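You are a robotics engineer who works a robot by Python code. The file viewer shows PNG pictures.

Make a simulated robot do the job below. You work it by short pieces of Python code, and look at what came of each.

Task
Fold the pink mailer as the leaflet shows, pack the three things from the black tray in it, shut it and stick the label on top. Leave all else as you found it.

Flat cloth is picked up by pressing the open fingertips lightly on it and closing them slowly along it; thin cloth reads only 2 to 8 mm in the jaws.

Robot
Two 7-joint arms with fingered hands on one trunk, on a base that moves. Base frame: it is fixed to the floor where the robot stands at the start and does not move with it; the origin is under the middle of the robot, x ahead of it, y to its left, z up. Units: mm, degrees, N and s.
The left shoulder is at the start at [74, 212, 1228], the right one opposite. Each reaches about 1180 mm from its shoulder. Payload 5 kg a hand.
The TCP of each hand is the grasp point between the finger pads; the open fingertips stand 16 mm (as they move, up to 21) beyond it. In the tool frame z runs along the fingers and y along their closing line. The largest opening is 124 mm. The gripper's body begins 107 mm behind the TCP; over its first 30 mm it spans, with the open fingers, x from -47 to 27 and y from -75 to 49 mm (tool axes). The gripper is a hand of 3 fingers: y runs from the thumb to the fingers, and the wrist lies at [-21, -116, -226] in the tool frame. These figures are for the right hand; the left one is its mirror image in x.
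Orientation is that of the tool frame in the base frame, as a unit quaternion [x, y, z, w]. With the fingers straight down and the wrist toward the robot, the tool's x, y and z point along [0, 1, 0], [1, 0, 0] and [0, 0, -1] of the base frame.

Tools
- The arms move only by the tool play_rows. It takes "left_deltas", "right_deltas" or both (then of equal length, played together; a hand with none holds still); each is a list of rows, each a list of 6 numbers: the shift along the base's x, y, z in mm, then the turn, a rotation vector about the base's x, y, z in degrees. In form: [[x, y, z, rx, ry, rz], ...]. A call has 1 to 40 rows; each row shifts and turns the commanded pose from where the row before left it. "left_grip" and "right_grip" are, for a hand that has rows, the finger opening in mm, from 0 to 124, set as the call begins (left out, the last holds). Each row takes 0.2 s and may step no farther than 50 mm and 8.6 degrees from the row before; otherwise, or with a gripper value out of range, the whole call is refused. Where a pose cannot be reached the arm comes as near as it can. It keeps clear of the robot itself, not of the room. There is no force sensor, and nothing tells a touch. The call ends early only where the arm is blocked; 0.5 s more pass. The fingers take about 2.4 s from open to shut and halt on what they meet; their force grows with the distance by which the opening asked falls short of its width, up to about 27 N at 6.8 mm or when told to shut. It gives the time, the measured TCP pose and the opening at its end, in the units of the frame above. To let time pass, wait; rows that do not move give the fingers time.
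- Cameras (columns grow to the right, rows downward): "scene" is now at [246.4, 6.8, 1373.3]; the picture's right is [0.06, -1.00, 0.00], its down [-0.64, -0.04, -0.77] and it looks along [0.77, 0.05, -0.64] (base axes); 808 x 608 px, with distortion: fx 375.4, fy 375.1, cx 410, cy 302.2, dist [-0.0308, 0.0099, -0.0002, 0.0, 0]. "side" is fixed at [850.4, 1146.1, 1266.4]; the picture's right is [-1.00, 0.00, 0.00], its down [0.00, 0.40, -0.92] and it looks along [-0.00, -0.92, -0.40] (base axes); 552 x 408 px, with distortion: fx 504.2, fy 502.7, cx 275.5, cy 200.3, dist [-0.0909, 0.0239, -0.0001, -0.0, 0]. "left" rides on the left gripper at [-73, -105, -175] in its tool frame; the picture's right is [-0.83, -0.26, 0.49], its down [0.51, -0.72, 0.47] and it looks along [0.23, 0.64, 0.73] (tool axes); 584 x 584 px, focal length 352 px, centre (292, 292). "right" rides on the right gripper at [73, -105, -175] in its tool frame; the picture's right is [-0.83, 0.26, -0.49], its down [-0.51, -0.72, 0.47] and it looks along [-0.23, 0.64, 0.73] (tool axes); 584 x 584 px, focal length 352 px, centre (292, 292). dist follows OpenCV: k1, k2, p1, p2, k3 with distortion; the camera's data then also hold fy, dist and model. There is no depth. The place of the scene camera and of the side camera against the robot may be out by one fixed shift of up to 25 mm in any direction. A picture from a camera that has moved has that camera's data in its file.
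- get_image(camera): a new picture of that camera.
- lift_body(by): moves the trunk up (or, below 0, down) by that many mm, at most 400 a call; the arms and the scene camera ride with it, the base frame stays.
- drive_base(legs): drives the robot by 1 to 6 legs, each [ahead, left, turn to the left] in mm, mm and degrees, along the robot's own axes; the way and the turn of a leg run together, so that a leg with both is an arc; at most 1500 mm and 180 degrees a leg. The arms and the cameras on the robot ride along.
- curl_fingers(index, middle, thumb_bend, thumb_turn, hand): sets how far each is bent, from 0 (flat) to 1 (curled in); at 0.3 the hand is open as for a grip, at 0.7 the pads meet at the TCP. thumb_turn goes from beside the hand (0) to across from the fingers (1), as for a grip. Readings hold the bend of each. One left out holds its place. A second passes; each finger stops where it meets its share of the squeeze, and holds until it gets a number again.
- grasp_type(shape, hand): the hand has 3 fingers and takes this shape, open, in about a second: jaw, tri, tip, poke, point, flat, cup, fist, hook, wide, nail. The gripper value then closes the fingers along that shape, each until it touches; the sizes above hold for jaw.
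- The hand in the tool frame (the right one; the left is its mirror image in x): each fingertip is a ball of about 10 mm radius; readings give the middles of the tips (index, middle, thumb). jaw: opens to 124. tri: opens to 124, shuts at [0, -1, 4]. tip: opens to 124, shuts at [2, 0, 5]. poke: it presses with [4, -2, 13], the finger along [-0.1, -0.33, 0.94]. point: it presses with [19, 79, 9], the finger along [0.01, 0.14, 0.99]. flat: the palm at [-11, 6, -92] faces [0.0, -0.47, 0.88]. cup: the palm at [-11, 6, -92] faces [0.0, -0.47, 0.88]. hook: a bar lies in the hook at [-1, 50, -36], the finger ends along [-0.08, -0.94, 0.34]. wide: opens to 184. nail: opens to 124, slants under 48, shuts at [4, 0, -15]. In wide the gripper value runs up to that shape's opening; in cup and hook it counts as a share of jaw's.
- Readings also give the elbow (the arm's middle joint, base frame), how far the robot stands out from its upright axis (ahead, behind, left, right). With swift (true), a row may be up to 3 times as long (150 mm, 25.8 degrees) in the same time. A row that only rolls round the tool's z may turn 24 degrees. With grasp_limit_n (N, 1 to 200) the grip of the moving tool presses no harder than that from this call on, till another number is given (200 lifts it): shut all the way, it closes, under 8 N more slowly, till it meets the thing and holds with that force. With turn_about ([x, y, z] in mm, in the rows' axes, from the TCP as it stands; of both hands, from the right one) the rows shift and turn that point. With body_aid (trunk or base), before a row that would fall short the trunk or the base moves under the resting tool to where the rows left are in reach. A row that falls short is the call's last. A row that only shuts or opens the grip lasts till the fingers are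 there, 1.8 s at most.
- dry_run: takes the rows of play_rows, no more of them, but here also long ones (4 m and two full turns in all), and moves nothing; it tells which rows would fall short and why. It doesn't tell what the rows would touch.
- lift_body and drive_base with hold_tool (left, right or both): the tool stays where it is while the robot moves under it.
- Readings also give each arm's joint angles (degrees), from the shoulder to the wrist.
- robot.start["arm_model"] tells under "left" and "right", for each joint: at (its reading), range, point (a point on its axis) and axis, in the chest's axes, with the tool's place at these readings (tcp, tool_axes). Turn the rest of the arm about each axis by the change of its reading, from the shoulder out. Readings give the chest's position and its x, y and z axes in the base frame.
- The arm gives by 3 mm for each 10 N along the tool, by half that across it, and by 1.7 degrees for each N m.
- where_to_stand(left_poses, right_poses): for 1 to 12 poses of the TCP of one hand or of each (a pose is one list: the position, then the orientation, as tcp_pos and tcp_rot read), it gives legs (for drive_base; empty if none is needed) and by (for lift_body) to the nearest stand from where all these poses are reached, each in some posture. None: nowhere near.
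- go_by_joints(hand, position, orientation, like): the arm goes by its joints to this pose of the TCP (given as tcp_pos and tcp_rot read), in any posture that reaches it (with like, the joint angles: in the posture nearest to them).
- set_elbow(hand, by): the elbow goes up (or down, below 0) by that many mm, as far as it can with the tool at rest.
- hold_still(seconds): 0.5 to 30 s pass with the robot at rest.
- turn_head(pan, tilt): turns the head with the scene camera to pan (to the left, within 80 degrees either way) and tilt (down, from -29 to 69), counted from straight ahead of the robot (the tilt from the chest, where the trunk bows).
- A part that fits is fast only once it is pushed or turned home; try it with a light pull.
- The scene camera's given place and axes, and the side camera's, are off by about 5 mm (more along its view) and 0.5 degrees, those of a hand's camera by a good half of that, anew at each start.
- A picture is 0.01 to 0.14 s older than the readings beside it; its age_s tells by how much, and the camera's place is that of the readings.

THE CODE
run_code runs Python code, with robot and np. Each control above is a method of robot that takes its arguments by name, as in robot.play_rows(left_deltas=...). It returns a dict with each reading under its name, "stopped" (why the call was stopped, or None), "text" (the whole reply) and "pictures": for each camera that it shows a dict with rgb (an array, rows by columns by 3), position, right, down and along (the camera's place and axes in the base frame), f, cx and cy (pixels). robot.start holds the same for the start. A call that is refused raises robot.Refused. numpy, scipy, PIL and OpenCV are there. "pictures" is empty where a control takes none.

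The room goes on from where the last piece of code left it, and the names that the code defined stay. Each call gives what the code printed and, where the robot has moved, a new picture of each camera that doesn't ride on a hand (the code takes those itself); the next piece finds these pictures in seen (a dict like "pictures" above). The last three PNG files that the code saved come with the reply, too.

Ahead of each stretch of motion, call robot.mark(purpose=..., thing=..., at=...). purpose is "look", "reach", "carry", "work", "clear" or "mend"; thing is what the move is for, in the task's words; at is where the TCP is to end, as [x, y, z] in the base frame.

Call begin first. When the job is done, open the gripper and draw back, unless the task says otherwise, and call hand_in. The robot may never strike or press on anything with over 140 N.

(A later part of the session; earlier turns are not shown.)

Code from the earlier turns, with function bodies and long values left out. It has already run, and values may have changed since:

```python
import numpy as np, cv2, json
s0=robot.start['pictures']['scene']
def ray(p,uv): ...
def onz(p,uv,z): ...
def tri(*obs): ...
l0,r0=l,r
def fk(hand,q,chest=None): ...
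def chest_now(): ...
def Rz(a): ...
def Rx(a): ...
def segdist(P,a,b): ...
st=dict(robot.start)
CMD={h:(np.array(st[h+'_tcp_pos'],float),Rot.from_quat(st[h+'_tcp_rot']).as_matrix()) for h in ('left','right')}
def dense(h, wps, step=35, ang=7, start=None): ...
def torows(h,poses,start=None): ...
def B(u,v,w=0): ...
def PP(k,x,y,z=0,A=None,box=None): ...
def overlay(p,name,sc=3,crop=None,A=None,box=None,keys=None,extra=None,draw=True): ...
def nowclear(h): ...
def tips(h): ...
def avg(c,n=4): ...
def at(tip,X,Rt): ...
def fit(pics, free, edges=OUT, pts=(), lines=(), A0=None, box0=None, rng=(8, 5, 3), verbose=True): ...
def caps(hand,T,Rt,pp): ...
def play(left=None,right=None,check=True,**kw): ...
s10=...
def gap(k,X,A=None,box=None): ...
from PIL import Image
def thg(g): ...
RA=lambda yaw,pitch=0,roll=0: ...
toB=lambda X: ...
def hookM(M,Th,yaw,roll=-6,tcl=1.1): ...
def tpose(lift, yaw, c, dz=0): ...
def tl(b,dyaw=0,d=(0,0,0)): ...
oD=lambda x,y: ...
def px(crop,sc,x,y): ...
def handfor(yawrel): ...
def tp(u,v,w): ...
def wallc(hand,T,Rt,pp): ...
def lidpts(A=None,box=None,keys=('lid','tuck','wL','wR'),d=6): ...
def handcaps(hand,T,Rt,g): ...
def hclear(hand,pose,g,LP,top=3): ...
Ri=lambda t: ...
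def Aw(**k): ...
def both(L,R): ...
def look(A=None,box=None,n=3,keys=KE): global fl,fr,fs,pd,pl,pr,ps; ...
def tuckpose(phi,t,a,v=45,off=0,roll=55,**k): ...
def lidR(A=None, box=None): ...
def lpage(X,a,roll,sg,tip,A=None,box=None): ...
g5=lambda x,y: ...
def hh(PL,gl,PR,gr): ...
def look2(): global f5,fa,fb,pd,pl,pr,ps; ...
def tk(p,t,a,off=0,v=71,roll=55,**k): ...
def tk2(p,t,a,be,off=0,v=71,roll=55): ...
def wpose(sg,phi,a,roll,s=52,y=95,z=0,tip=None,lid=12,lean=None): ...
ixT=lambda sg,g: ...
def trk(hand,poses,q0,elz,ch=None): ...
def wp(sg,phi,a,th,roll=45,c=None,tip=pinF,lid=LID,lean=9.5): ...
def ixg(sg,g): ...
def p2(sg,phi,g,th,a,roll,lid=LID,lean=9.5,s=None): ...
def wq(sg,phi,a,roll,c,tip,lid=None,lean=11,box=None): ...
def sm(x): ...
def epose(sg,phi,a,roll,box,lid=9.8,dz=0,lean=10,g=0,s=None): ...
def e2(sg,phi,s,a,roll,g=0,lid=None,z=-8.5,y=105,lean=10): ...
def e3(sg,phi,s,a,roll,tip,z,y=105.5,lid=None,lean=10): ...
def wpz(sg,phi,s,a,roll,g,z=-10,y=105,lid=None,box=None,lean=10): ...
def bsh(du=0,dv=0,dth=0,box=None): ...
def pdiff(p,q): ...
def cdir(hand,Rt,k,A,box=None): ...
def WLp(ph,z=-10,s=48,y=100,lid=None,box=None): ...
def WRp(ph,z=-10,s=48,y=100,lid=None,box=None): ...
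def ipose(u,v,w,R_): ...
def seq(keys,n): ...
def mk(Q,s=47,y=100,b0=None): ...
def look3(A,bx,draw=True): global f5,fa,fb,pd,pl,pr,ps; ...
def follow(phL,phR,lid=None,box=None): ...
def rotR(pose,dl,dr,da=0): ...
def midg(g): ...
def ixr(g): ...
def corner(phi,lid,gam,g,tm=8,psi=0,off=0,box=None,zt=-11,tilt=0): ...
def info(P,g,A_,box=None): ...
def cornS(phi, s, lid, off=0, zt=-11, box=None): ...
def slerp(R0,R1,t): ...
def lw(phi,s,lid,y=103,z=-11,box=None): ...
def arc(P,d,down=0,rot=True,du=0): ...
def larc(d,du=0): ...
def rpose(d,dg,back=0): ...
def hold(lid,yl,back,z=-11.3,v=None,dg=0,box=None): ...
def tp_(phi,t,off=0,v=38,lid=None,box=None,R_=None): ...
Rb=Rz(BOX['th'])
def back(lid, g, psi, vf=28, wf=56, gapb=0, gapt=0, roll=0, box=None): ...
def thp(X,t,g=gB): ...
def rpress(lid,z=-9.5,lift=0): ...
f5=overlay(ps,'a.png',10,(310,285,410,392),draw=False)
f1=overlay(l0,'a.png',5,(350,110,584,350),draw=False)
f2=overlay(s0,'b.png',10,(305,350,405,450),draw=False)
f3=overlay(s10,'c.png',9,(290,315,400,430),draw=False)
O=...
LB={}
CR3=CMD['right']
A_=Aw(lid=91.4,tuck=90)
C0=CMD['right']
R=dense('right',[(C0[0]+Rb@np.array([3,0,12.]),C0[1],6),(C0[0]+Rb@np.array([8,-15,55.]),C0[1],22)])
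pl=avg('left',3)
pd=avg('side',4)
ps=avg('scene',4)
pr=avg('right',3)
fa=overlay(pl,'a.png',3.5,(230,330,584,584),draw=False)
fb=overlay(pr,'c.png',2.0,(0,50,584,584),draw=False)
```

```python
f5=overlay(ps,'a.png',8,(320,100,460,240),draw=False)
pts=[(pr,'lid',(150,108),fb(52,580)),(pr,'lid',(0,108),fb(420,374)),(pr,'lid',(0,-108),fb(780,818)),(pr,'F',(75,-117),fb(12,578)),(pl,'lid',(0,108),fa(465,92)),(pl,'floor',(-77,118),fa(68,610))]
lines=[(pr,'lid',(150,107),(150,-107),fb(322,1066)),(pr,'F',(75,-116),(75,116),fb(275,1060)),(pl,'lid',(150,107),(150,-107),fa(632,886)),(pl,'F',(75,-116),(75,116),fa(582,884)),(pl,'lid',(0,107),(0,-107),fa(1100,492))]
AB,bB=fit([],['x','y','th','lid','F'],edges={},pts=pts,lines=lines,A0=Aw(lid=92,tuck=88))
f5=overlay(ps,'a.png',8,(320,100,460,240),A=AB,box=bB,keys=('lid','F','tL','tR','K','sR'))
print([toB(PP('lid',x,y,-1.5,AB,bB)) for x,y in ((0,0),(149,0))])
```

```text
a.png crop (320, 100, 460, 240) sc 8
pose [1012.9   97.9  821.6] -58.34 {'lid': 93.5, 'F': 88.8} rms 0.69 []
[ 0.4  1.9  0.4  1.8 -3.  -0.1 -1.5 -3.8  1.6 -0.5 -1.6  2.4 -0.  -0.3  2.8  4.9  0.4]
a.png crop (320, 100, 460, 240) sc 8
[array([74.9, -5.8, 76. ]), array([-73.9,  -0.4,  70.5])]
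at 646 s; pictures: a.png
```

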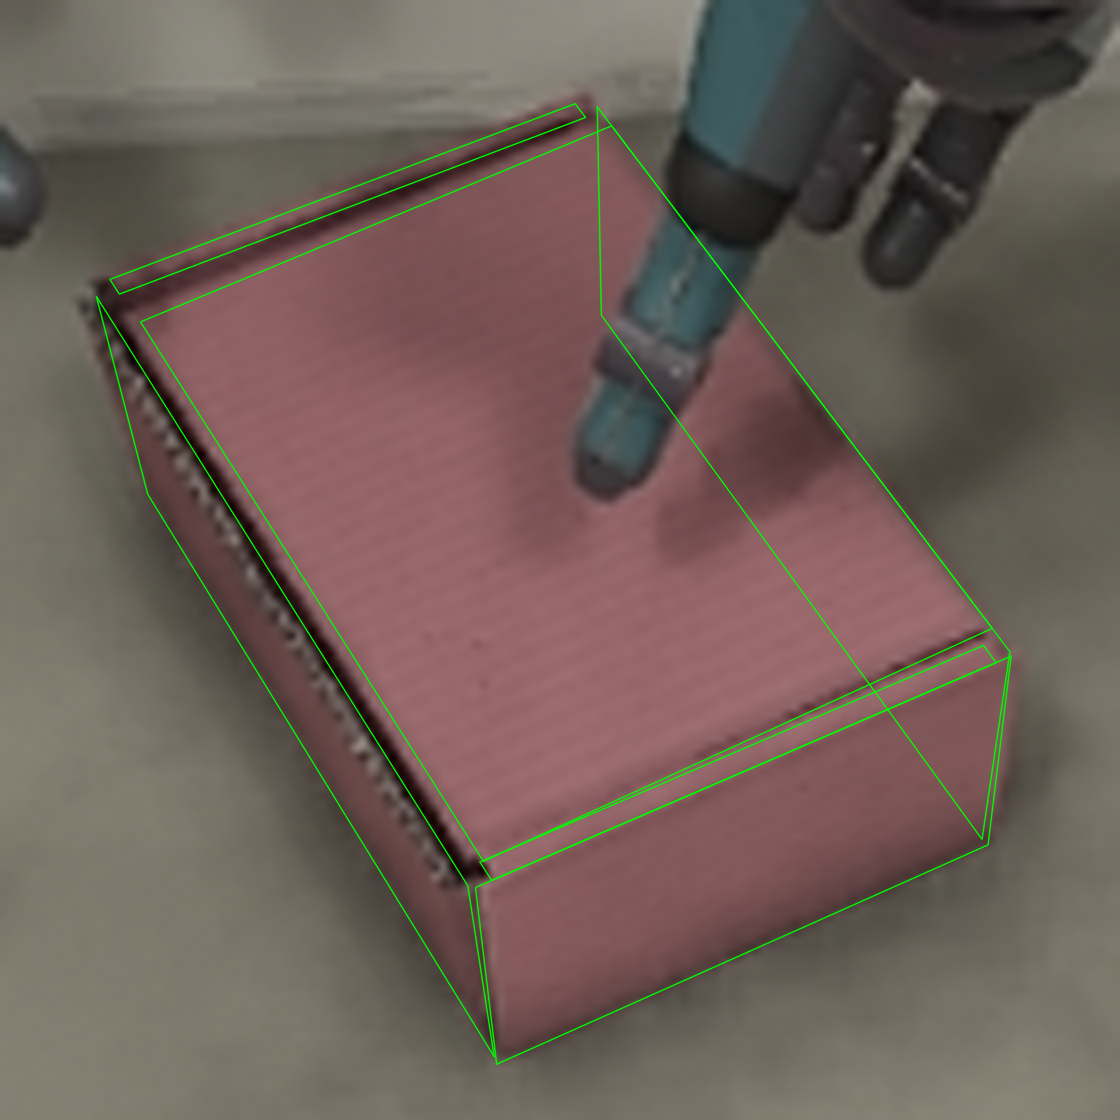

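```python
BOX={'C':np.array([1013.5,97.9,821.6]),'th':-58.0}; ANG=dict(AB); ANG['lid']=93.3; Rb=Rz(BOX['th'])
LY=3.7; LO=np.array([540.9,69.7,897.5]); RLb=Rz(LY); LW,LL=77.1,115.6
def Lw(x,y,z=0): return LO+RLb@np.array([x,y,z],float)
def grid(o,a,b,d=4):
    na,nb=int(np.linalg.norm(a)/d)+2,int(np.linalg.norm(b)/d)+2
    return np.array([o+a*i+b*j for i in np.linspace(0,1,na) for j in np.linspace(0,1,nb)])
ex,ey,ez=RLb[:,0],RLb[:,1],np.array([0,0,1.])
DP={'front':grid(Lw(34,-21.5,-77),ey*120,ez*76,3),'side':grid(Lw(34,-21.5,-77),ex*120,ez*76),'top':grid(Lw(34,-21.5,-.5),ex*120,ey*120),'bar':grid(Lw(25.5,-14,-4),ex*9,ey*105,2)}
e_=np.array([521-567,220+196.3,0.]); e_/=np.linalg.norm(e_); n_=np.array([e_[1],-e_[0],0])
TP={'table':np.vstack([grid(np.array([567,-196.3,820.5]),e_*450,n_*450,10),grid(np.array([567,-196.3,820.5]),e_*450,-ez*400,12)])}
def armclear(hand,T,Rt,pp,PS):
    o={}
    for k,P in PS.items(): o[k]=min((round(float(segdist(P,a,b).min()-r)),n) for n,a,b,r in caps(hand,T,Rt,pp) if n not in('fing','thumb'))
    return o
th0=thg(0)
def pick(thr,tau,dep=13.5,lat=15,dz=0):
    Rt=RLb@Rx(-tau)@RA(thr,90); return at(th0,Lw(dep,lat,-11+dz),Rt)
def place(thr,tau,tp,dep=13.5,lat=19,h=0):
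    # label's left long edge on the lid at v=+20; tilt tp about it
    Rl_=Rb@Rx(-tp); E=B(-LL/2+2,-18+LW/2,73+h)
    return at(th0,E+Rl_@np.array([dep,lat-LW,-11]),Rl_@RA(thr,90))
LPb=lidpts(ANG,BOX,keys=('lid','tR','F'),d=4)
DA={'disp':np.vstack(list(DP.values())),**TP}
for thr in (60,72,84):
  for tau in (20,28):
    P=pick(thr,tau); pre=(P[0]-P[1][:,2]*60,P[1])
    path=dense('right',[(np.array([760,-60,1010.]),slerp(CMD['right'][1],P[1],.6)),pre,P])
    o=trk('right',path,st['right_joint angles'],None)[-1]
    print(thr,tau,'pick',o[0].round(0),round(o[1]),o[2][3].round(0),armclear('right',*P,o[2],DA),hclear('right',P,24,DP,2),hclear('right',P,24,TP,1))
  for tp in (30,36):
    Q_=place(thr,tau,tp); o2=trk('right',dense('right',[Q_],start=P),o[0],None)[-1]
    print('      place',tp,o2[0].round(0),round(o2[1]),armclear('right',*Q_,o2[2],DA),hclear('right',Q_,0,LPb,2),o2[3].get('leaf'))
```

```text
60 20 pick [  61.   40. -135.  117. -114.  -67.  130.] 0 [ 597. -481. 1129.] {'disp': (52, 'palm'), 'table': (39, 'wrist')} [(8.5, 'th3', 'front'), (9.8, 'th3', 'bar')] [(34.5, 'th1', 'table')]
60 28 pick [  64.   42. -135.  121. -108.  -59.  123.] 0 [ 599. -494. 1147.] {'disp': (54, 'palm'), 'table': (56, 'wrist')} [(8.5, 'th3', 'front'), (9.2, 'th3', 'bar')] [(42.9, 'th1', 'table')]
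      place 30 [ 53.  23. -94.  98. -59. -77.  92.] 0 {'disp': (-23, 'wrist'), 'table': (49, 'cam')} [(1.6, 'th1', 'F'), (4.1, 'th1', 'tR')] None
      place 36 [ 54.  23. -92. 100. -52. -75.  85.] 0 {'disp': (6, 'wrist'), 'table': (71, 'cam')} [(13.5, 'th1', 'F'), (15.9, 'th3', 'lid')] None
72 20 pick [  64.   42. -133.  115. -122.  -60.  147.] 0 [ 604. -492. 1151.] {'disp': (45, 'palm'), 'table': (4, 'wrist')} [(8.5, 'th3', 'front'), (9.8, 'th3', 'bar')] [(33.9, 'th1', 'table')]
72 28 pick [  67.   44. -134.  120. -117.  -51.  141.] 0 [ 607. -504. 1171.] {'disp': (48, 'palm'), 'table': (32, 'wrist')} [(8.5, 'th2', 'bar'), (8.5, 'th3', 'front')] [(43.3, 'th1', 'table')]
      place 30 [ 57.  28. -97. 100. -58. -68. 103.] 0 {'disp': (-1, 'wrist'), 'table': (57, 'wrist')} [(5.1, 'th1', 'tR'), (8.4, 'th1', 'lid')] None
      place 36 [ 58.  28. -95. 103. -50. -65.  96.] 0 {'disp': (24, 'wrist'), 'table': (88, 'cam')} [(15.9, 'th3', 'lid'), (18.1, 'th1', 'tR')] None
84 20 pick [  68.   41. -133.  112. -132.  -57.  165.] 0 [ 620. -488. 1167.] {'disp': (39, 'palm'), 'table': (-12, 'wrist')} [(6.5, 'th2', 'bar'), (8.5, 'th3', 'front')] [(34.7, 'th1', 'table')]
84 28 pick [  71.   43. -133.  117. -128.  -47.  162.] 0 [ 621. -501. 1188.] {'disp': (42, 'palm'), 'table': (23, 'wrist')} [(3.8, 'th2', 'bar'), (6.3, 'th3', 'bar')] [(43.5, 'th3', 'table')]
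      place 30 [  62.   31. -102.  100.  -61.  -59.  117.] 0 {'disp': (35, 'cam'), 'table': (60, 'wrist')} [(5.6, 'th1', 'tR'), (9.4, 'th1', 'lid')] None
      place 36 [  63.   32. -100.  103.  -52.  -55.  110.] 0 {'disp': (51, 'cam'), 'table': (92, 'wrist')} [(15.9, 'th3', 'lid'), (18.7, 'th1', 'tR')] None
at 646 s; pictures: none, as the robot has not moved
```

```python
thr,tau=80,28; gP=36
P=pick(thr,tau); hd=RLb@np.array([np.cos(np.radians(thr)),np.sin(np.radians(thr)),0])
pre=(P[0]-hd*48+ez*2,P[1]); C0=CMD['right']
PR=dense('right',[(np.array([930,-20,985.]),slerp(C0[1],P[1],.25),40),(np.array([720,-55,985.]),slerp(C0[1],P[1],.7),45),(np.array([585,-20,935.]),slerp(C0[1],P[1],.97),38),(pre[0],pre[1],20)],ang=8)
o=trk('right',PR,st['right_joint angles'],None)
BP={'box':np.vstack(list(lidpts(ANG,BOX,keys=('lid','tR','F','K','sR'),d=8).values()))}
for i,(p,x) in enumerate(zip(PR,o)):
    g=max(110-11*(i+1),gP); print(p[0].round(0),x[0].round(0),armclear('right',*p,x[2],DA),hclear('right',p,g,{**DP,**BP},1))
print(robot.dry_run(right_deltas=torows('right',PR+[P]))['text'][:600])
```

```text
[999.  27. 953.] [ 102.   29. -121.  102.   47.  -51.  124.] {'disp': (289, 'wrist'), 'table': (174, 'palm')} [(35.6, 'mid3', 'box')]
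[976.  11. 964.] [ 105.   33. -126.  109.   36.  -47.  130.] {'disp': (280, 'wrist'), 'table': (184, 'palm')} [(46.6, 'mid3', 'box')]
[953.  -4. 974.] [ 108.   35. -131.  114.   23.  -44.  137.] {'disp': (277, 'wrist'), 'table': (196, 'palm')} [(59.0, 'mid3', 'box')]
[930. -20. 985.] [ 111.   38. -137.  119.    8.  -42.  145.] {'disp': (276, 'cam'), 'table': (207, 'palm')} [(71.6, 'mid3', 'box')]
[900. -25. 985.] [ 113.   38. -144.  123.   -9.  -43.  154.] {'disp': (259, 'cam'), 'table': (208, 'palm')} [(73.5, 'mid3', 'box')]
[870. -30. 985.] [ 113.   41. -147.  125.  -24.  -45.  159.] {'disp': (249, 'cam'), 'table': (208, 'palm')} [(85.1, 'mid3', 'box')]
[840. -35. 985.] [ 110.   45. -147.  127.  -36.  -45.  158.] {'disp': (234, 'palm'), 'table': (208, 'palm')} [(103.0, 'mid3', 'box')]
[810. -40. 985.] [ 106.   50. -147.  128.  -50.  -44.  159.] {'disp': (220, 'palm'), 'table': (208, 'palm')} [(123.6, 'mid3', 'box')]
[780. -45. 985.] [ 104.   54. -147.  129.  -64.  -44.  161.] {'disp': (210, 'palm'), 'table': (201, 'wrist')} [(132.8, 'th3', 'top')]
[750. -50. 985.] [ 101.   57. -147.  129.  -78.  -43.  164.] {'disp': (203, 'palm'), 'table': (189, 'wrist')} [(127.3, 'th3', 'top')]
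[720. -55. 985.] [  98.   60. -147.  128.  -92.  -44.  168.] {'disp': (201, 'palm'), 'table': (180, 'wrist')} [(127.1, 'th3', 'top')]
[693. -48. 975.] [  95.   59. -147.  127. -101.  -47.  169.] {'disp': (188, 'palm'), 'table': (160, 'wrist')} [(115.0, 'th3', 'top')]
[666. -41. 965.] [  92.   58. -147.  125. -109.  -49.  169.] {'disp': (175, 'palm'), 'table': (140, 'wrist')} [(103.1, 'th3', 'top')]
[639. -34. 955.] [  89.   57. -147.  124. -116.  -52.  168.] {'disp': (162, 'palm'), 'table': (122, 'wrist')} [(91.4, 'th3', 'top')]
[612. -27. 945.] [  86.   55. -146.  122. -123.  -53.  167.] {'disp': (149, 'palm'), 'table': (104, 'wrist')} [(80.2, 'th3', 'top')]
[585. -20. 935.] [  83.   54. -145.  121. -129.  -55.  165.] {'disp': (136, 'palm'), 'table': (86, 'wrist')} [(67.6, 'ix3', 'top')]
[576.  -5. 926.] [  80.   53. -143.  121. -129.  -54.  164.] {'disp': (119, 'palm'), 'table': (70, 'wrist')} [(52.1, 'ix3', 'top')]
[566.  10. 917.] [  77.   51. -141.  120. -129.  -53.  162.] {'disp': (103, 'palm'), 'table': (55, 'wrist')} [(38.9, 'mid3', 'top')]
[557.  24. 908.] [  75.   50. -139.  119. -129.  -52.  160.] {'disp': (87, 'palm'), 'table': (41, 'wrist')} [(25.0, 'mid3', 'top')]
[547.  39. 900.] [  72.   48. -137.  119. -129.  -51.  158.] {'disp': (73, 'palm'), 'table': (30, 'wrist')} [(18.0, 'mid3', 'top')]
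every row is in reach
right fingertips at the last pose, as now bent (base frame): [[542.0, 121.0, 951.0], [567.0, 118.0, 952.0], [555.0, 58.0, 837.0]]
at 646 s; pictures: scene, side
```

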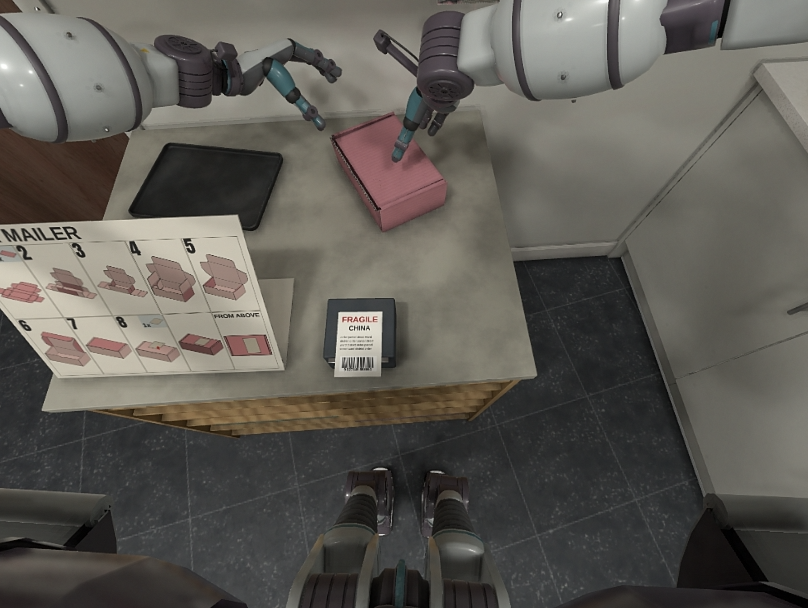

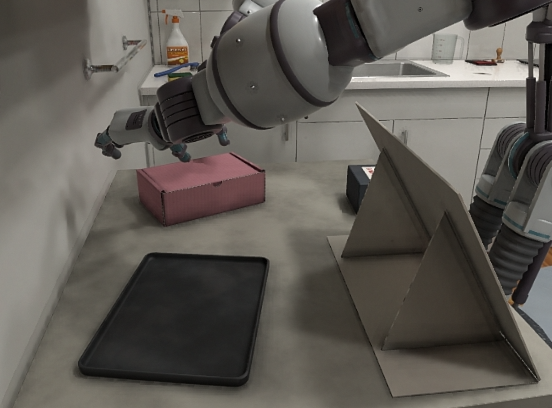

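```python
robot.mark(purpose='reach',thing='label',at=[float(x) for x in P[0]])
r=play(right=PR,rg=gP); print(np.array(st['right_fingertips']))
T_,R_,pp=fk('right',st['right_joint angles'],chest_now()); print(armclear('right',T_,R_,pp,DA))
pr=avg('right',4); ps=avg('scene',4)
LC=np.array([Lw(0,0),Lw(LL,0),Lw(LL,LW),Lw(0,LW)])
EX=np.vstack([LC,[Lw(25.5,-14,-4),Lw(34,-21.5,-.5)],tips('right')])
fb=overlay(pr,'b.png',3.2,(60,200,420,540),draw=False,extra=EX); f5=overlay(ps,'c.png',8,(310,285,450,410),draw=False,extra=EX)
```

```text
right tcp [548.6  39.3 900.3] err [1.3 0.1 0.7] [-0.1  0.1 -0.2] grip 36.5 elbow [587.6, -542.6, 1202.0] q [70.4, 49.9, -134.5, 119.2, -131.0, -49.4, 159.8]
[[  9.4  28.    5.3]
 [-16.4  27.9   5.8]
 [  0.2 -29.1   3.5]]
{'disp': (75, 'palm'), 'table': (32, 'wrist')}
b.png crop (60, 200, 420, 540) sc 3.2
c.png crop (310, 285, 450, 410) sc 8
at 651 s; pictures: scene, side, b.png, c.png
```

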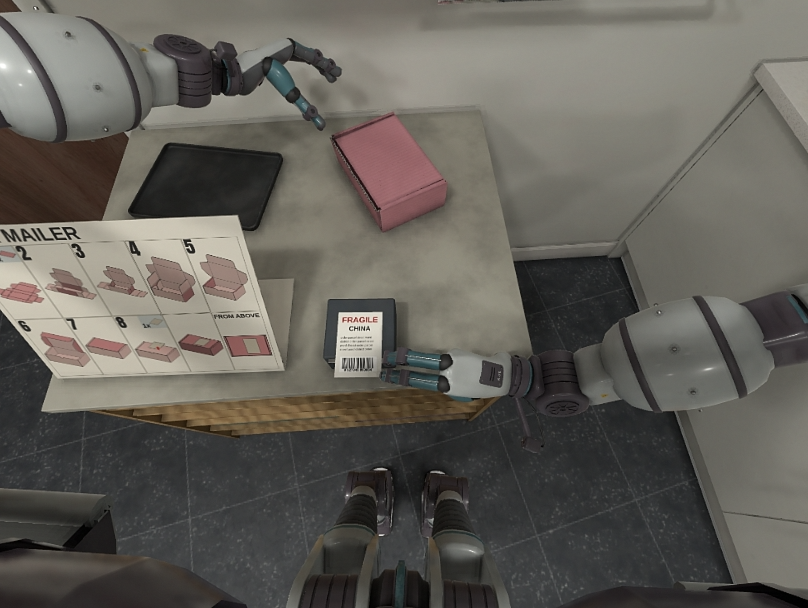

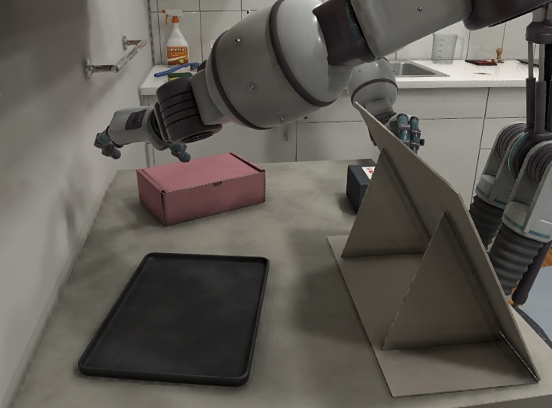

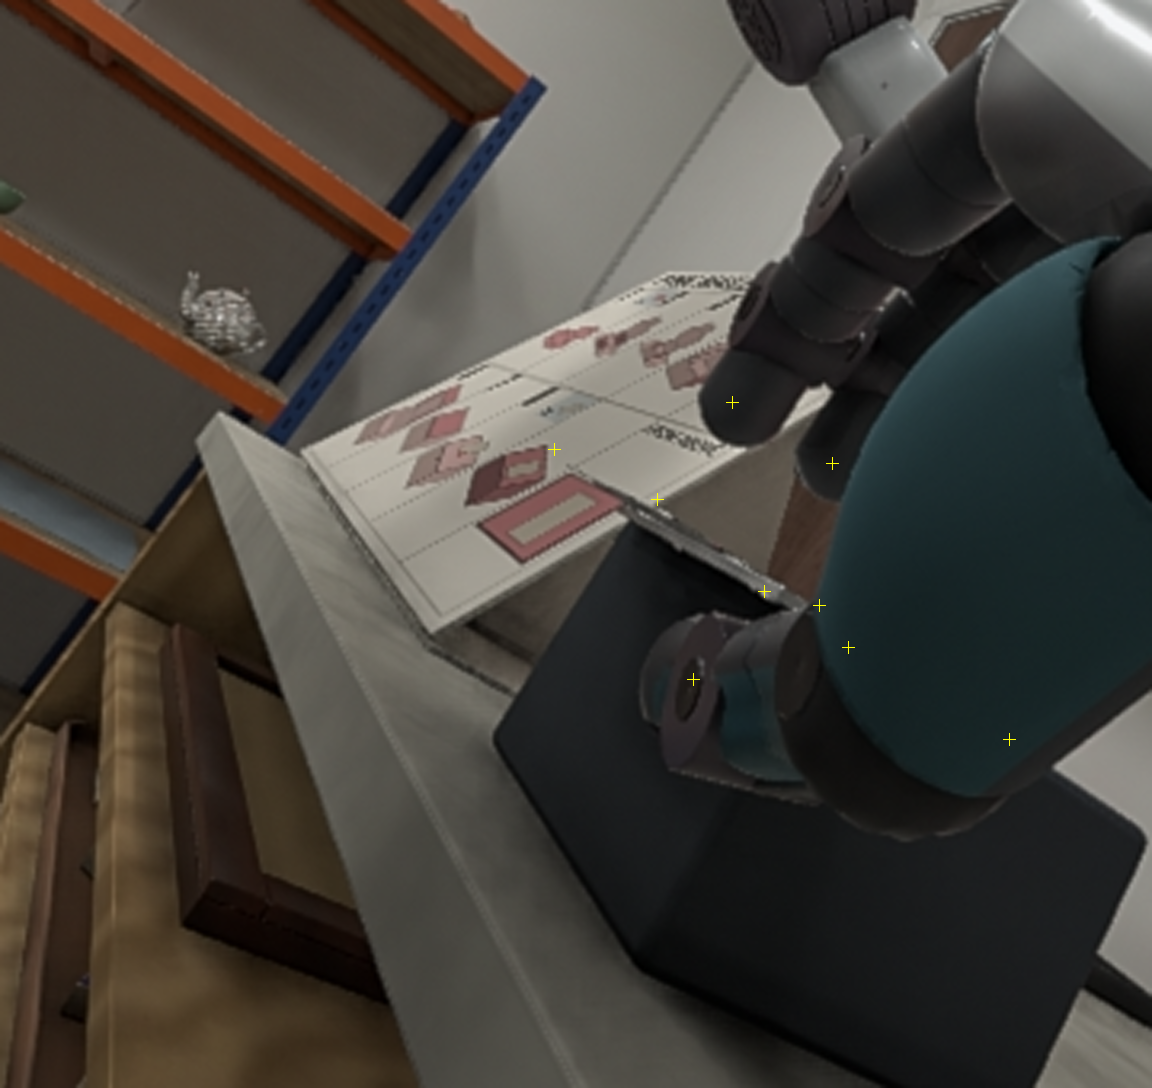

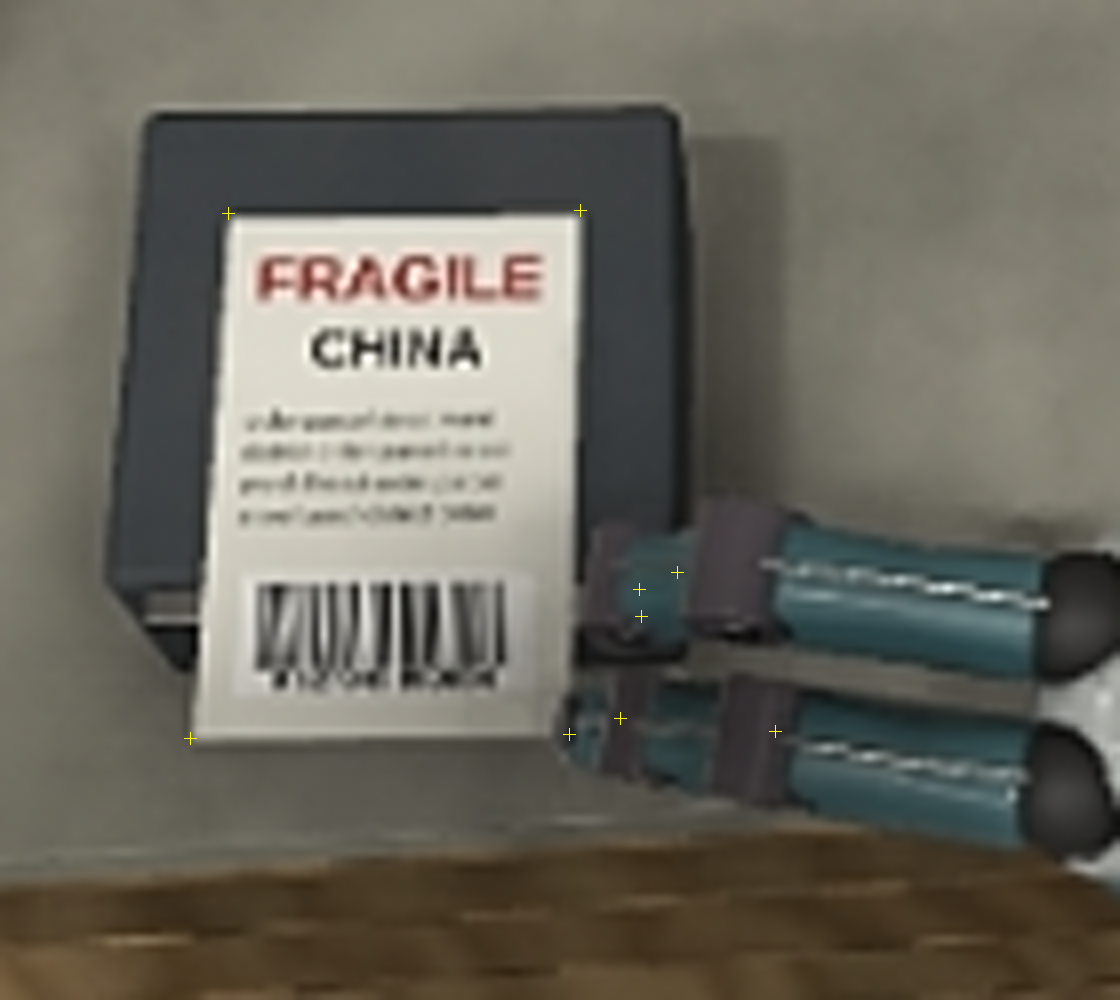

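```python
pr=avg('right',10)
fb=overlay(pr,'b.png',11,(222,330,332,410),draw=False,extra=EX)
im=np.array(Image.open('b.png')).astype(float); Image.fromarray(np.clip(255*(im/255)**.7*1.1,0,255).astype(np.uint8)).save('b.png')
print(pr['position'])
```

```text
b.png crop (222, 330, 332, 410) sc 11
[ 457.8 -158.   884.8]
at 651 s; pictures: b.png
```

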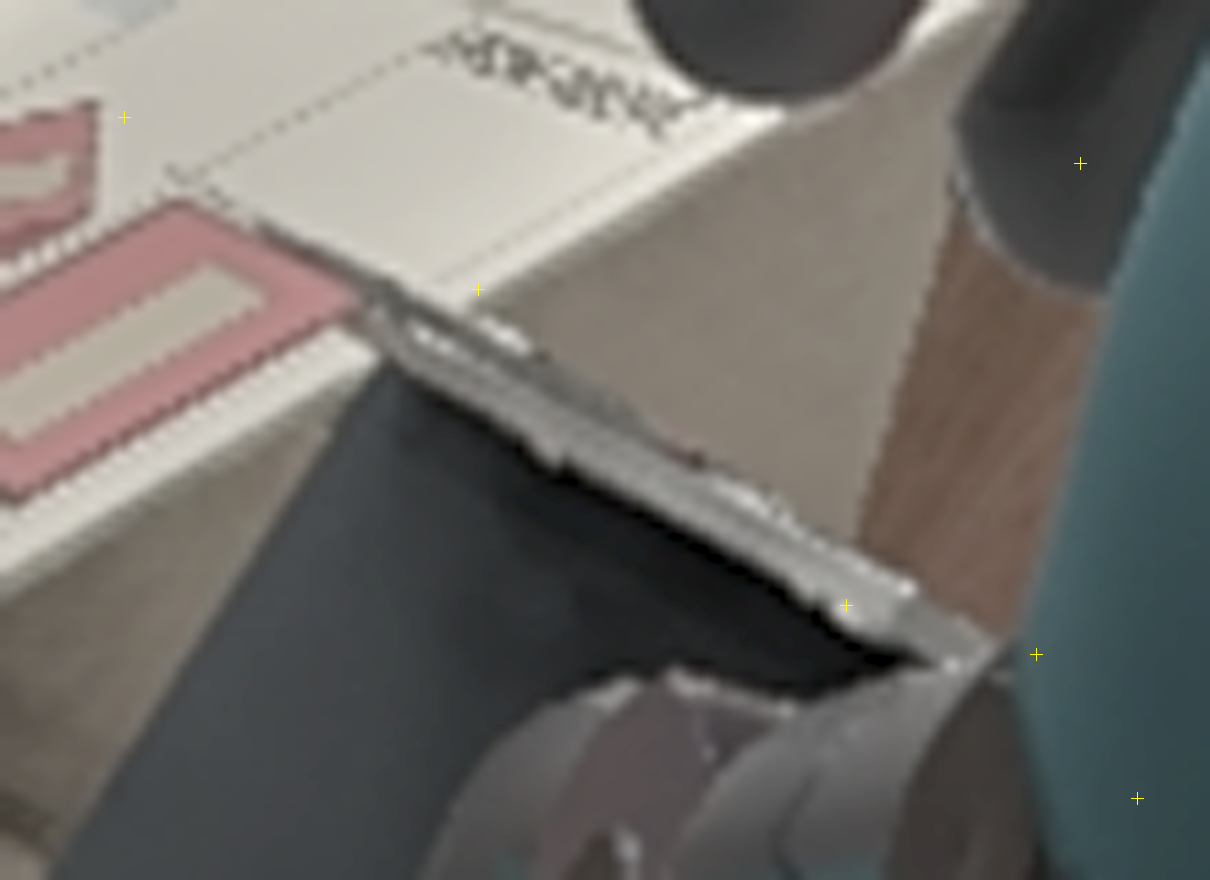

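```python
f32=lambda x,y:(60+(x+.5)/3.2-.5,200+(y+.5)/3.2-.5)
print('NL',tri((pr,fb(168,172)),(ps,f5(190,740))),tri((pr,fb(168,172)),(l0,f1(735,968))))
print('barL',tri((pr,fb(365,315)),(ps,f5(146,623))),tri((pr,fb(365,315)),(l0,f1(537,892))))
print('barR',tri((pr,fb(915,588)),(s10,f3(818,785))))
print('far right top',tri((pr,f32(1146,835)),(ps,f5(678,106))))
for uv in ((495,740),(637,968)): print(onz(pr,f32(*uv),820.5))
for uv in ((168,172),(400,288),(530,345),(700,460),(915,588)):
    o,v=ray(pr,fb(*uv)); print(uv,[ (RLb.T@(o+v*((y-o[1])/v[1])-LO)).round(1).tolist() for y in (70,147)])
print(RLb.T@(tips('right')-LO).T)
```

```text
NL (array([538.6, 146.5, 895.4]), [2.7, 2.7]) (array([539.2, 145.5, 894.9]), [2.0, 2.0])
barL (array([562.9, 158.8, 894.9]), [3.1, 3.1]) (array([563.9, 159. , 894.3]), [2.4, 2.4])
barR (array([567.8,  58.1, 896.3]), [2.9, 2.9])
far right top (array([684.8,  56.7, 895.2]), [1.7, 1.7])
[577.  175.  820.5]
[583.7  54.4 820.5]
(168, 172) [[-20.5, 1.6, -4.4], [5.6, 77.1, -1.6]]
(400, 288) [[-4.2, 0.6, -2.5], [27.4, 75.7, 0.9]]
(530, 345) [[5.0, -0.0, -1.0], [39.6, 74.9, 2.9]]
(700, 460) [[18.8, -0.9, -1.1], [58.1, 73.7, 2.9]]
(915, 588) [[36.3, -2.0, -0.2], [81.5, 72.2, 4.1]]
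[[ -2.5  23.    6. ]
 [-11.6 -15.2 -41.5]
 [ 24.3  26.  -24.5]]
at 651 s; pictures: none, as the robot has not moved
```

```python
LO=np.array([542.7,69.8,896.5])
P=pick(thr,tau,dep=13.0,lat=16,dz=0.5)
PR=dense('right',[(P[0],P[1],14)])
r=play(right=PR); print((RLb.T@(tips('right')-LO).T).T)
pr=avg('right',6); ps=avg('scene',4)
LC=np.array([Lw(0,0),Lw(LL,0),Lw(LL,LW),Lw(0,LW)])
EX=np.vstack([LC,[Lw(25.5,-14,-4),Lw(34,-21.5,-.5)],tips('right')])
fb=overlay(pr,'b.png',6,(190,290,380,470),draw=False,extra=EX); f5=overlay(ps,'c.png',9,(310,285,430,400),draw=False,extra=EX)
im=np.array(Image.open('b.png')).astype(float); Image.fromarray(np.clip(255*(im/255)**.7*1.1,0,255).astype(np.uint8)).save('b.png')
```

```text
right tcp [552.4  86.8 896. ] err [-1.5 -1.2 -1.1] [-0.2  0.2 -0.3] grip 36.5 elbow [604.3, -512.3, 1175.6] q [67.6, 45.0, -130.5, 118.1, -126.2, -46.3, 156.6]
[[  2.6  35.6  21. ]
 [ 28.1  31.9  22.7]
 [ 11.    5.7 -27.8]]
b.png crop (190, 290, 380, 470) sc 6
c.png crop (310, 285, 430, 400) sc 9
at 652 s; pictures: scene, side, c.png, b.png
```

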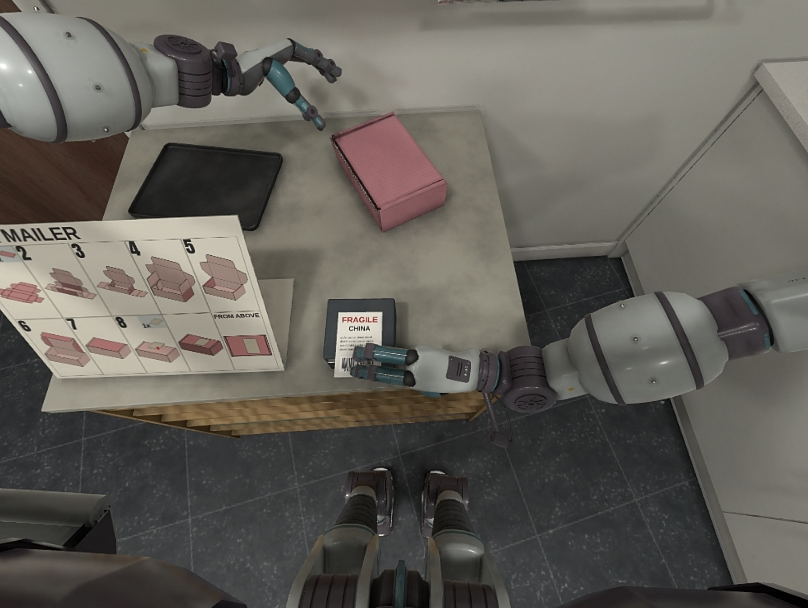

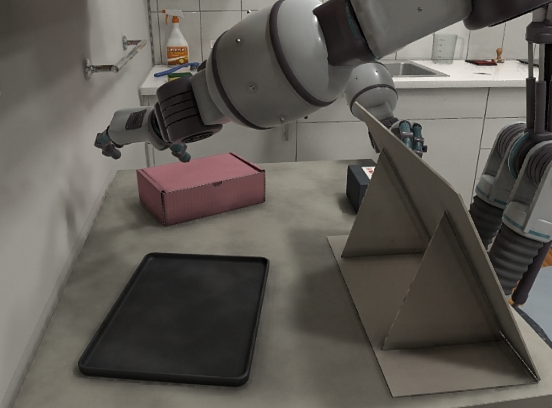

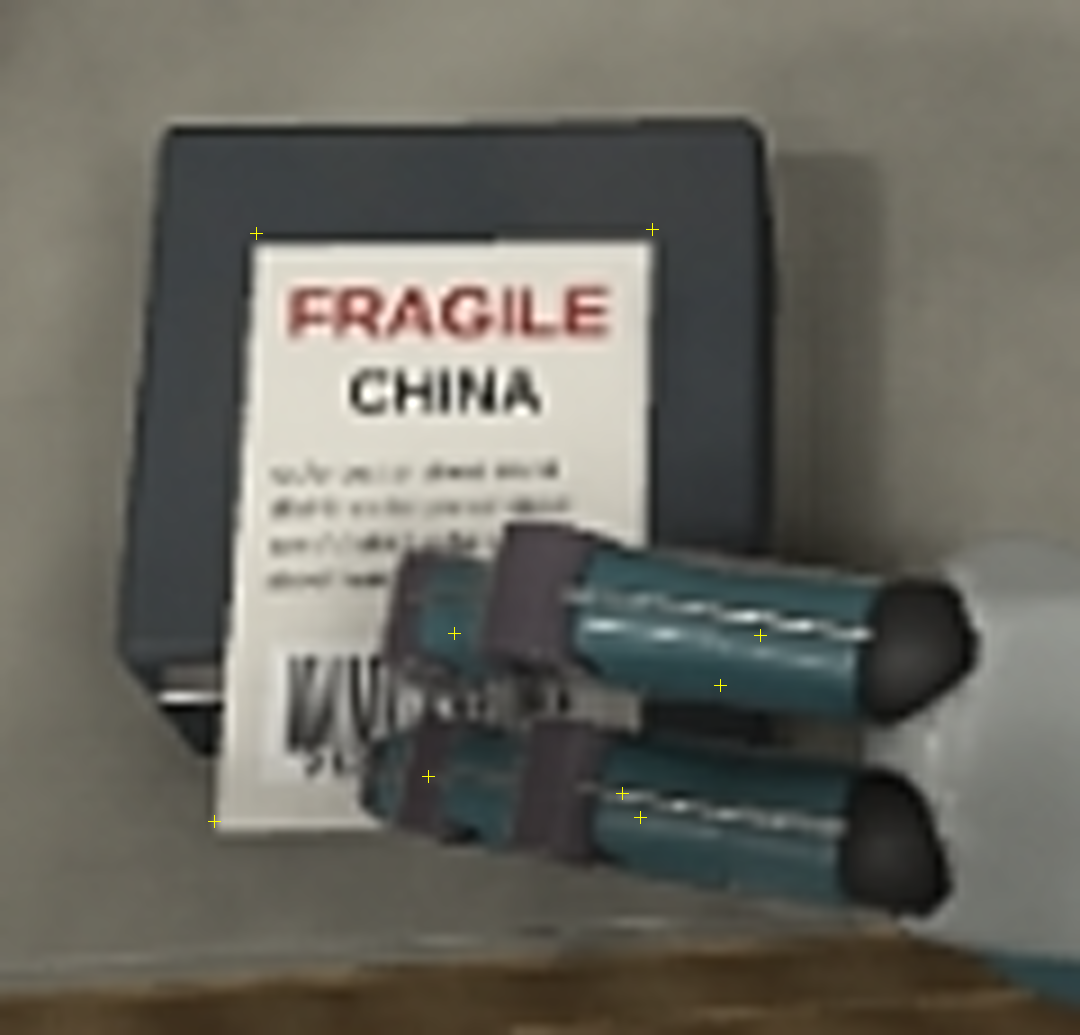

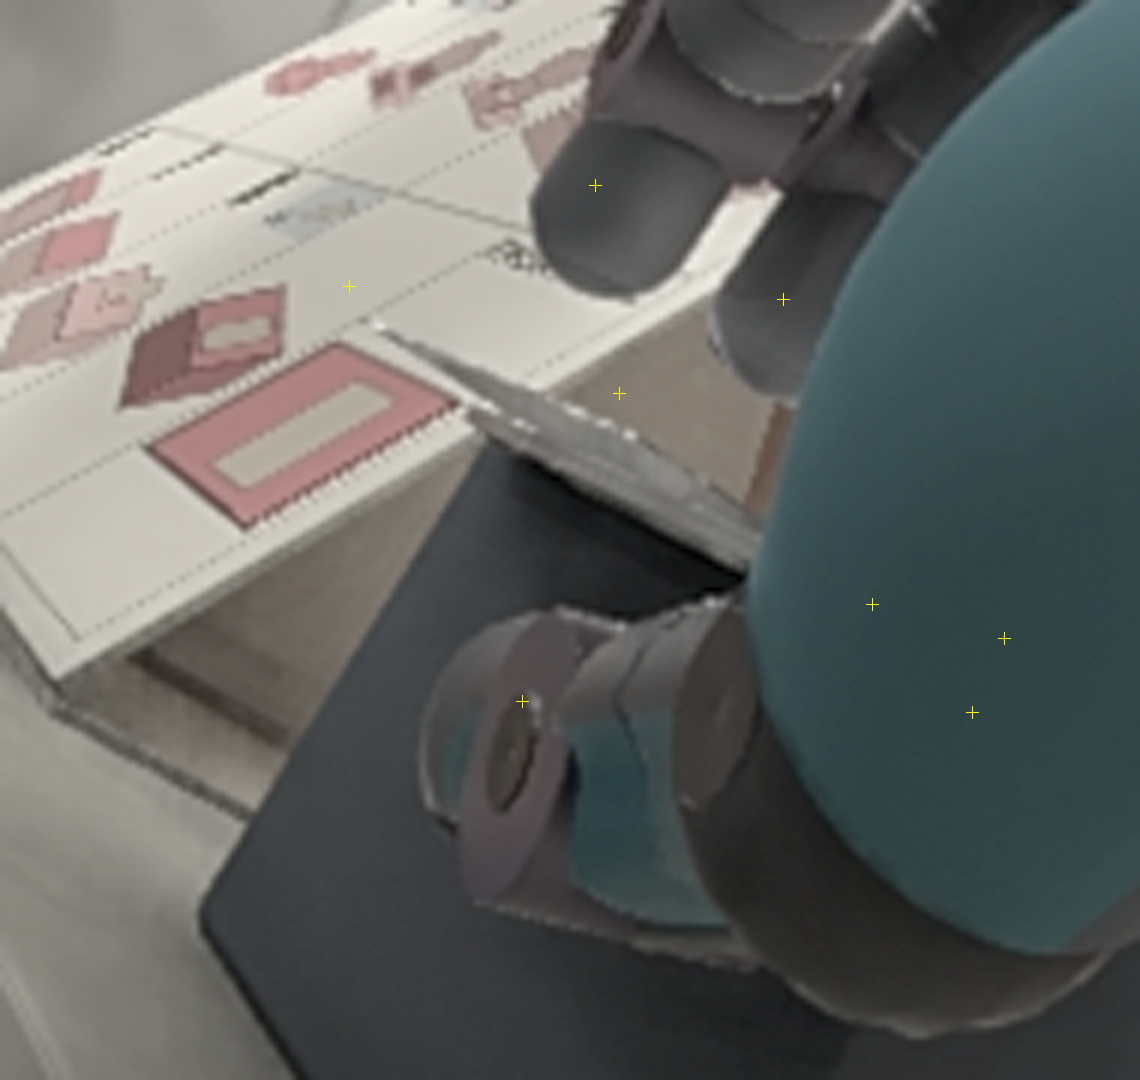

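```python
P2=(CMD['right'][0]+ex*2.8+ez*1.2,CMD['right'][1])
r=play(right=[P2]*6,rg=0,grasp_limit_n=9); print(np.array(st['right_fingertips'])); print((RLb.T@(tips('right')-LO).T).T)
pr=avg('right',6); ps=avg('scene',4)
EX=np.vstack([LC,tips('right')])
fb=overlay(pr,'b.png',6,(190,290,380,470),draw=False,extra=EX); f5=overlay(ps,'c.png',9,(310,285,430,400),draw=False,extra=EX)
im=np.array(Image.open('b.png')).astype(float); Image.fromarray(np.clip(255*(im/255)**.7*1.1,0,255).astype(np.uint8)).save('b.png')
```

```text
right tcp [555.7  86.5 897.5] err [-0.9 -1.7 -0.8] [-0.2  0.2 -0.3] grip 1.8 elbow [606.6, -512.4, 1175.8] q [67.8, 45.1, -130.4, 118.2, -126.1, -46.3, 156.8]
[[  9.   11.6   4.7]
 [-16.5   9.2   4.9]
 [  0.2 -12.2   3.5]]
[[  6.1  26.8   8.3]
 [ 31.2  21.8   8.1]
 [ 14.4  13.1 -11.4]]
b.png crop (190, 290, 380, 470) sc 6
c.png crop (310, 285, 430, 400) sc 9
at 654 s; pictures: scene, side, c.png, b.png
```

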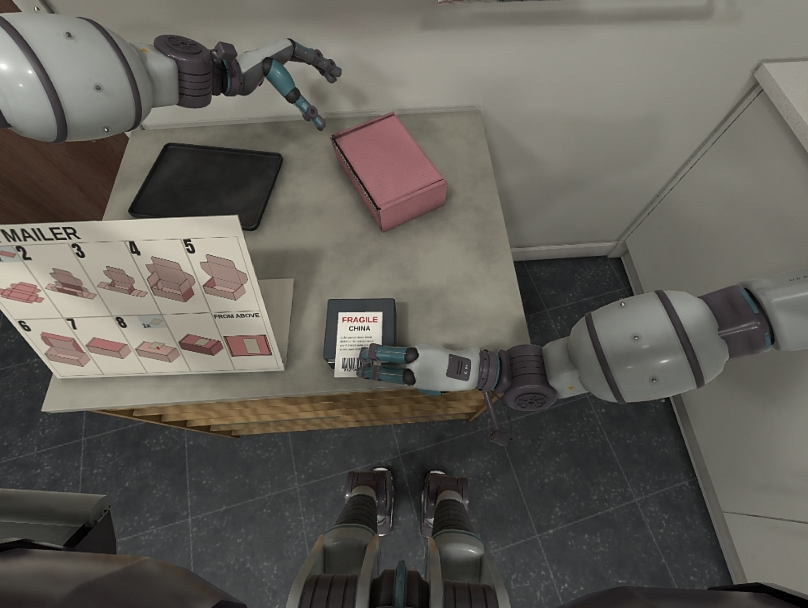

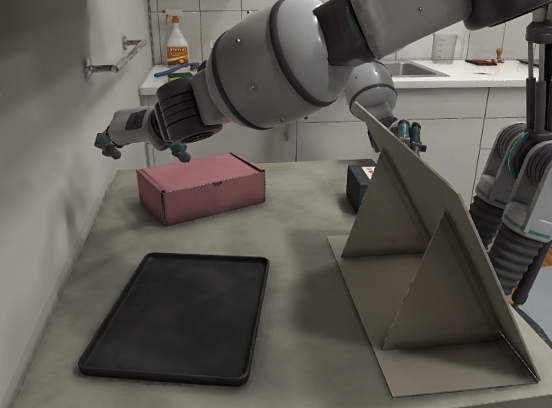

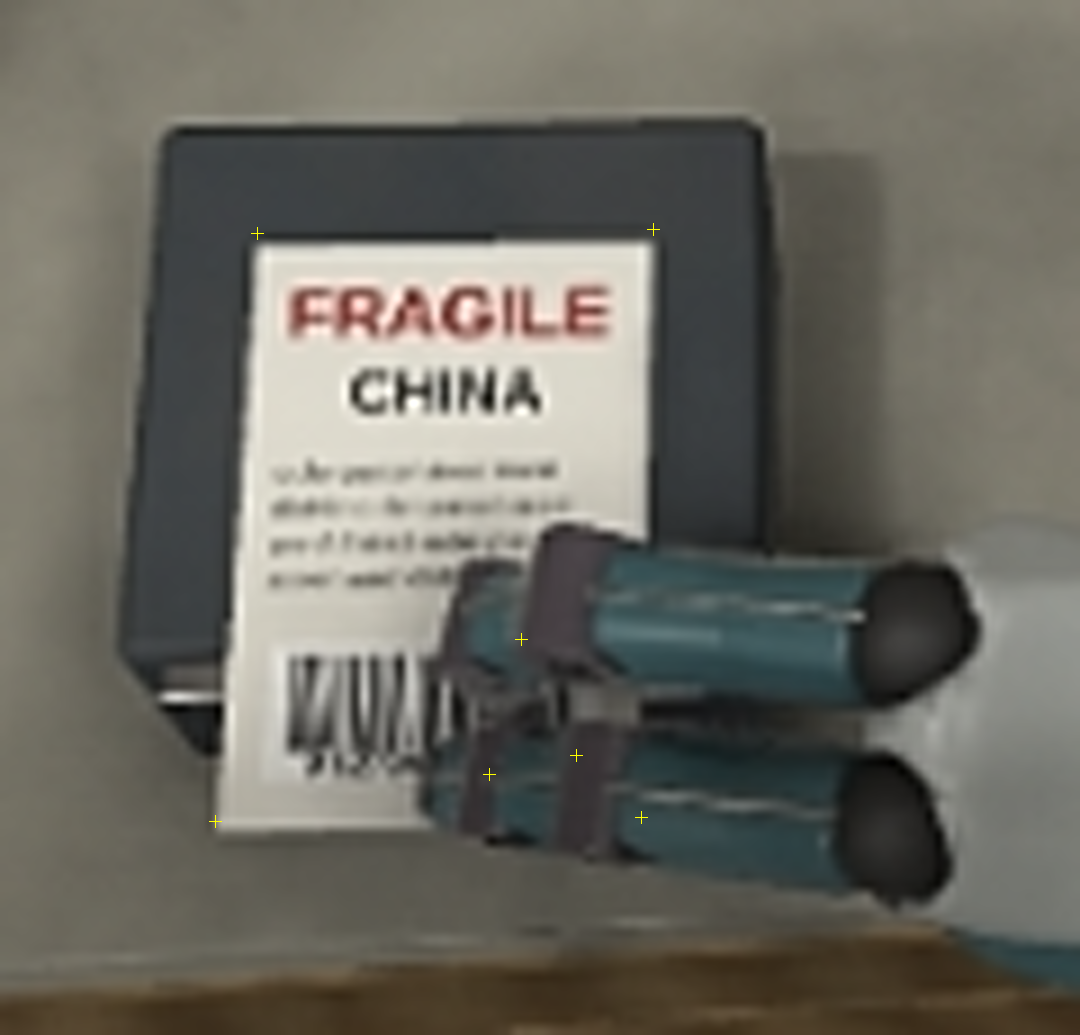

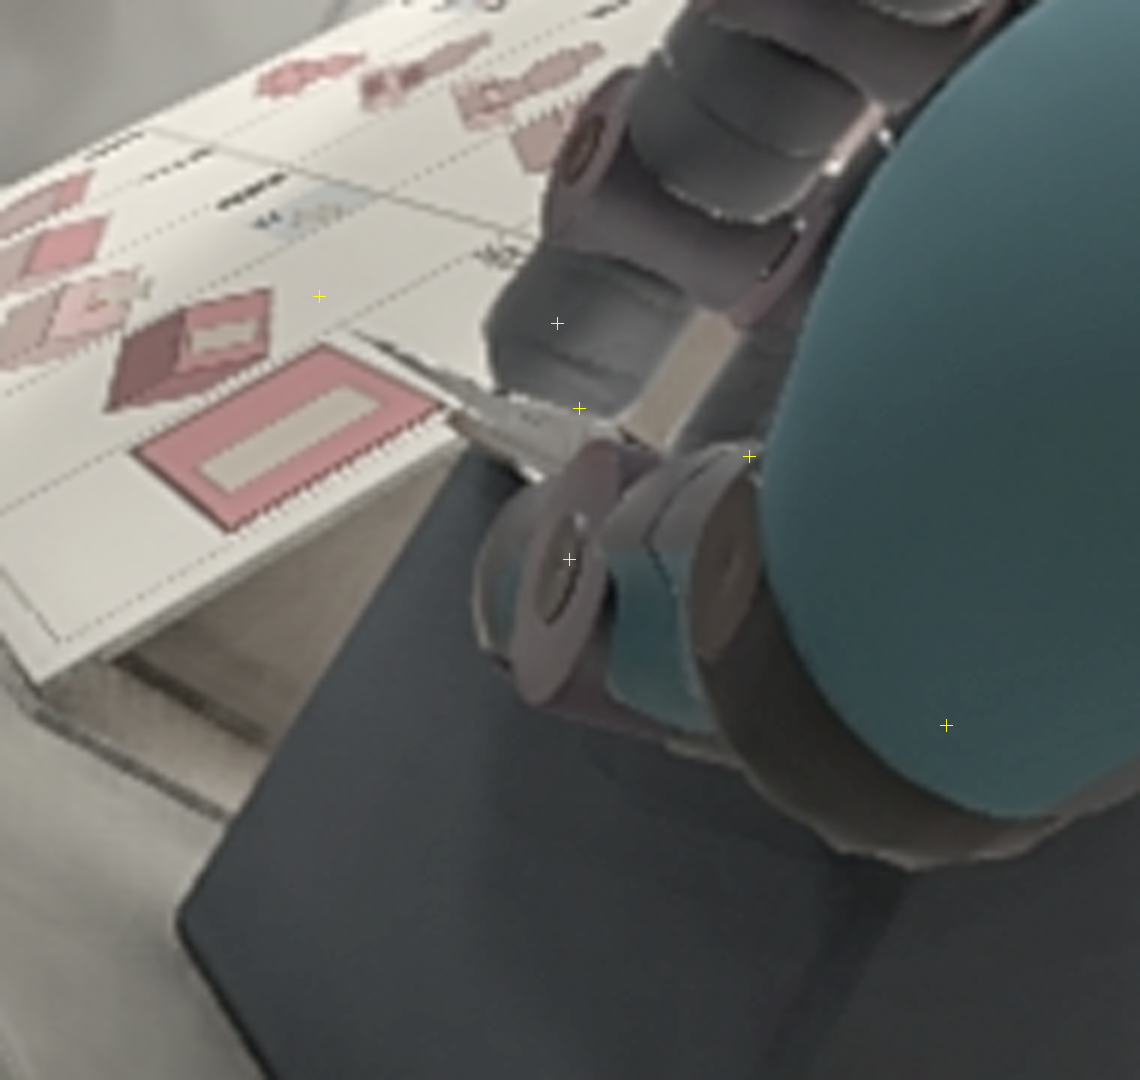

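```python
C0=CMD['right']
PR=[(C0[0]+ez*h+ey*(60-np.sqrt(max(3600-min(h,28)**2,0))),C0[1]) for h in (3,7,12,18,25,33,42,52)]
robot.mark(purpose='carry',thing='label',at=[float(x) for x in place(thr,tau,36)[0]])
r=play(right=PR); print(np.array(st['right_fingertips']))
pr=avg('right',6); ps=avg('scene',4); pd=avg('side',4)
fb=overlay(pr,'b.png',4,(150,270,420,540),draw=False); f5=overlay(ps,'c.png',9,(305,280,425,400),draw=False); fd=overlay(pd,'a.png',9,(330,100,440,220),draw=False)
im=np.array(Image.open('b.png')).astype(float); Image.fromarray(np.clip(255*(im/255)**.7*1.1,0,255).astype(np.uint8)).save('b.png')
```

```text
right tcp [555.3  92.7 948.9] err [-0.9 -2.4 -1.4] [0.2 0.2 0.2] grip 0.3 elbow [603.2, -525.3, 1198.8] q [71.2, 47.5, -129.3, 124.6, -123.9, -42.2, 156.1]
[[  7.6   8.5   5.1]
 [-15.1   6.9   3. ]
 [  0.5  -8.6   2.6]]
b.png crop (150, 270, 420, 540) sc 4
c.png crop (305, 280, 425, 400) sc 9
a.png crop (330, 100, 440, 220) sc 9
at 656 s; pictures: scene, side, c.png, a.png, b.png
```

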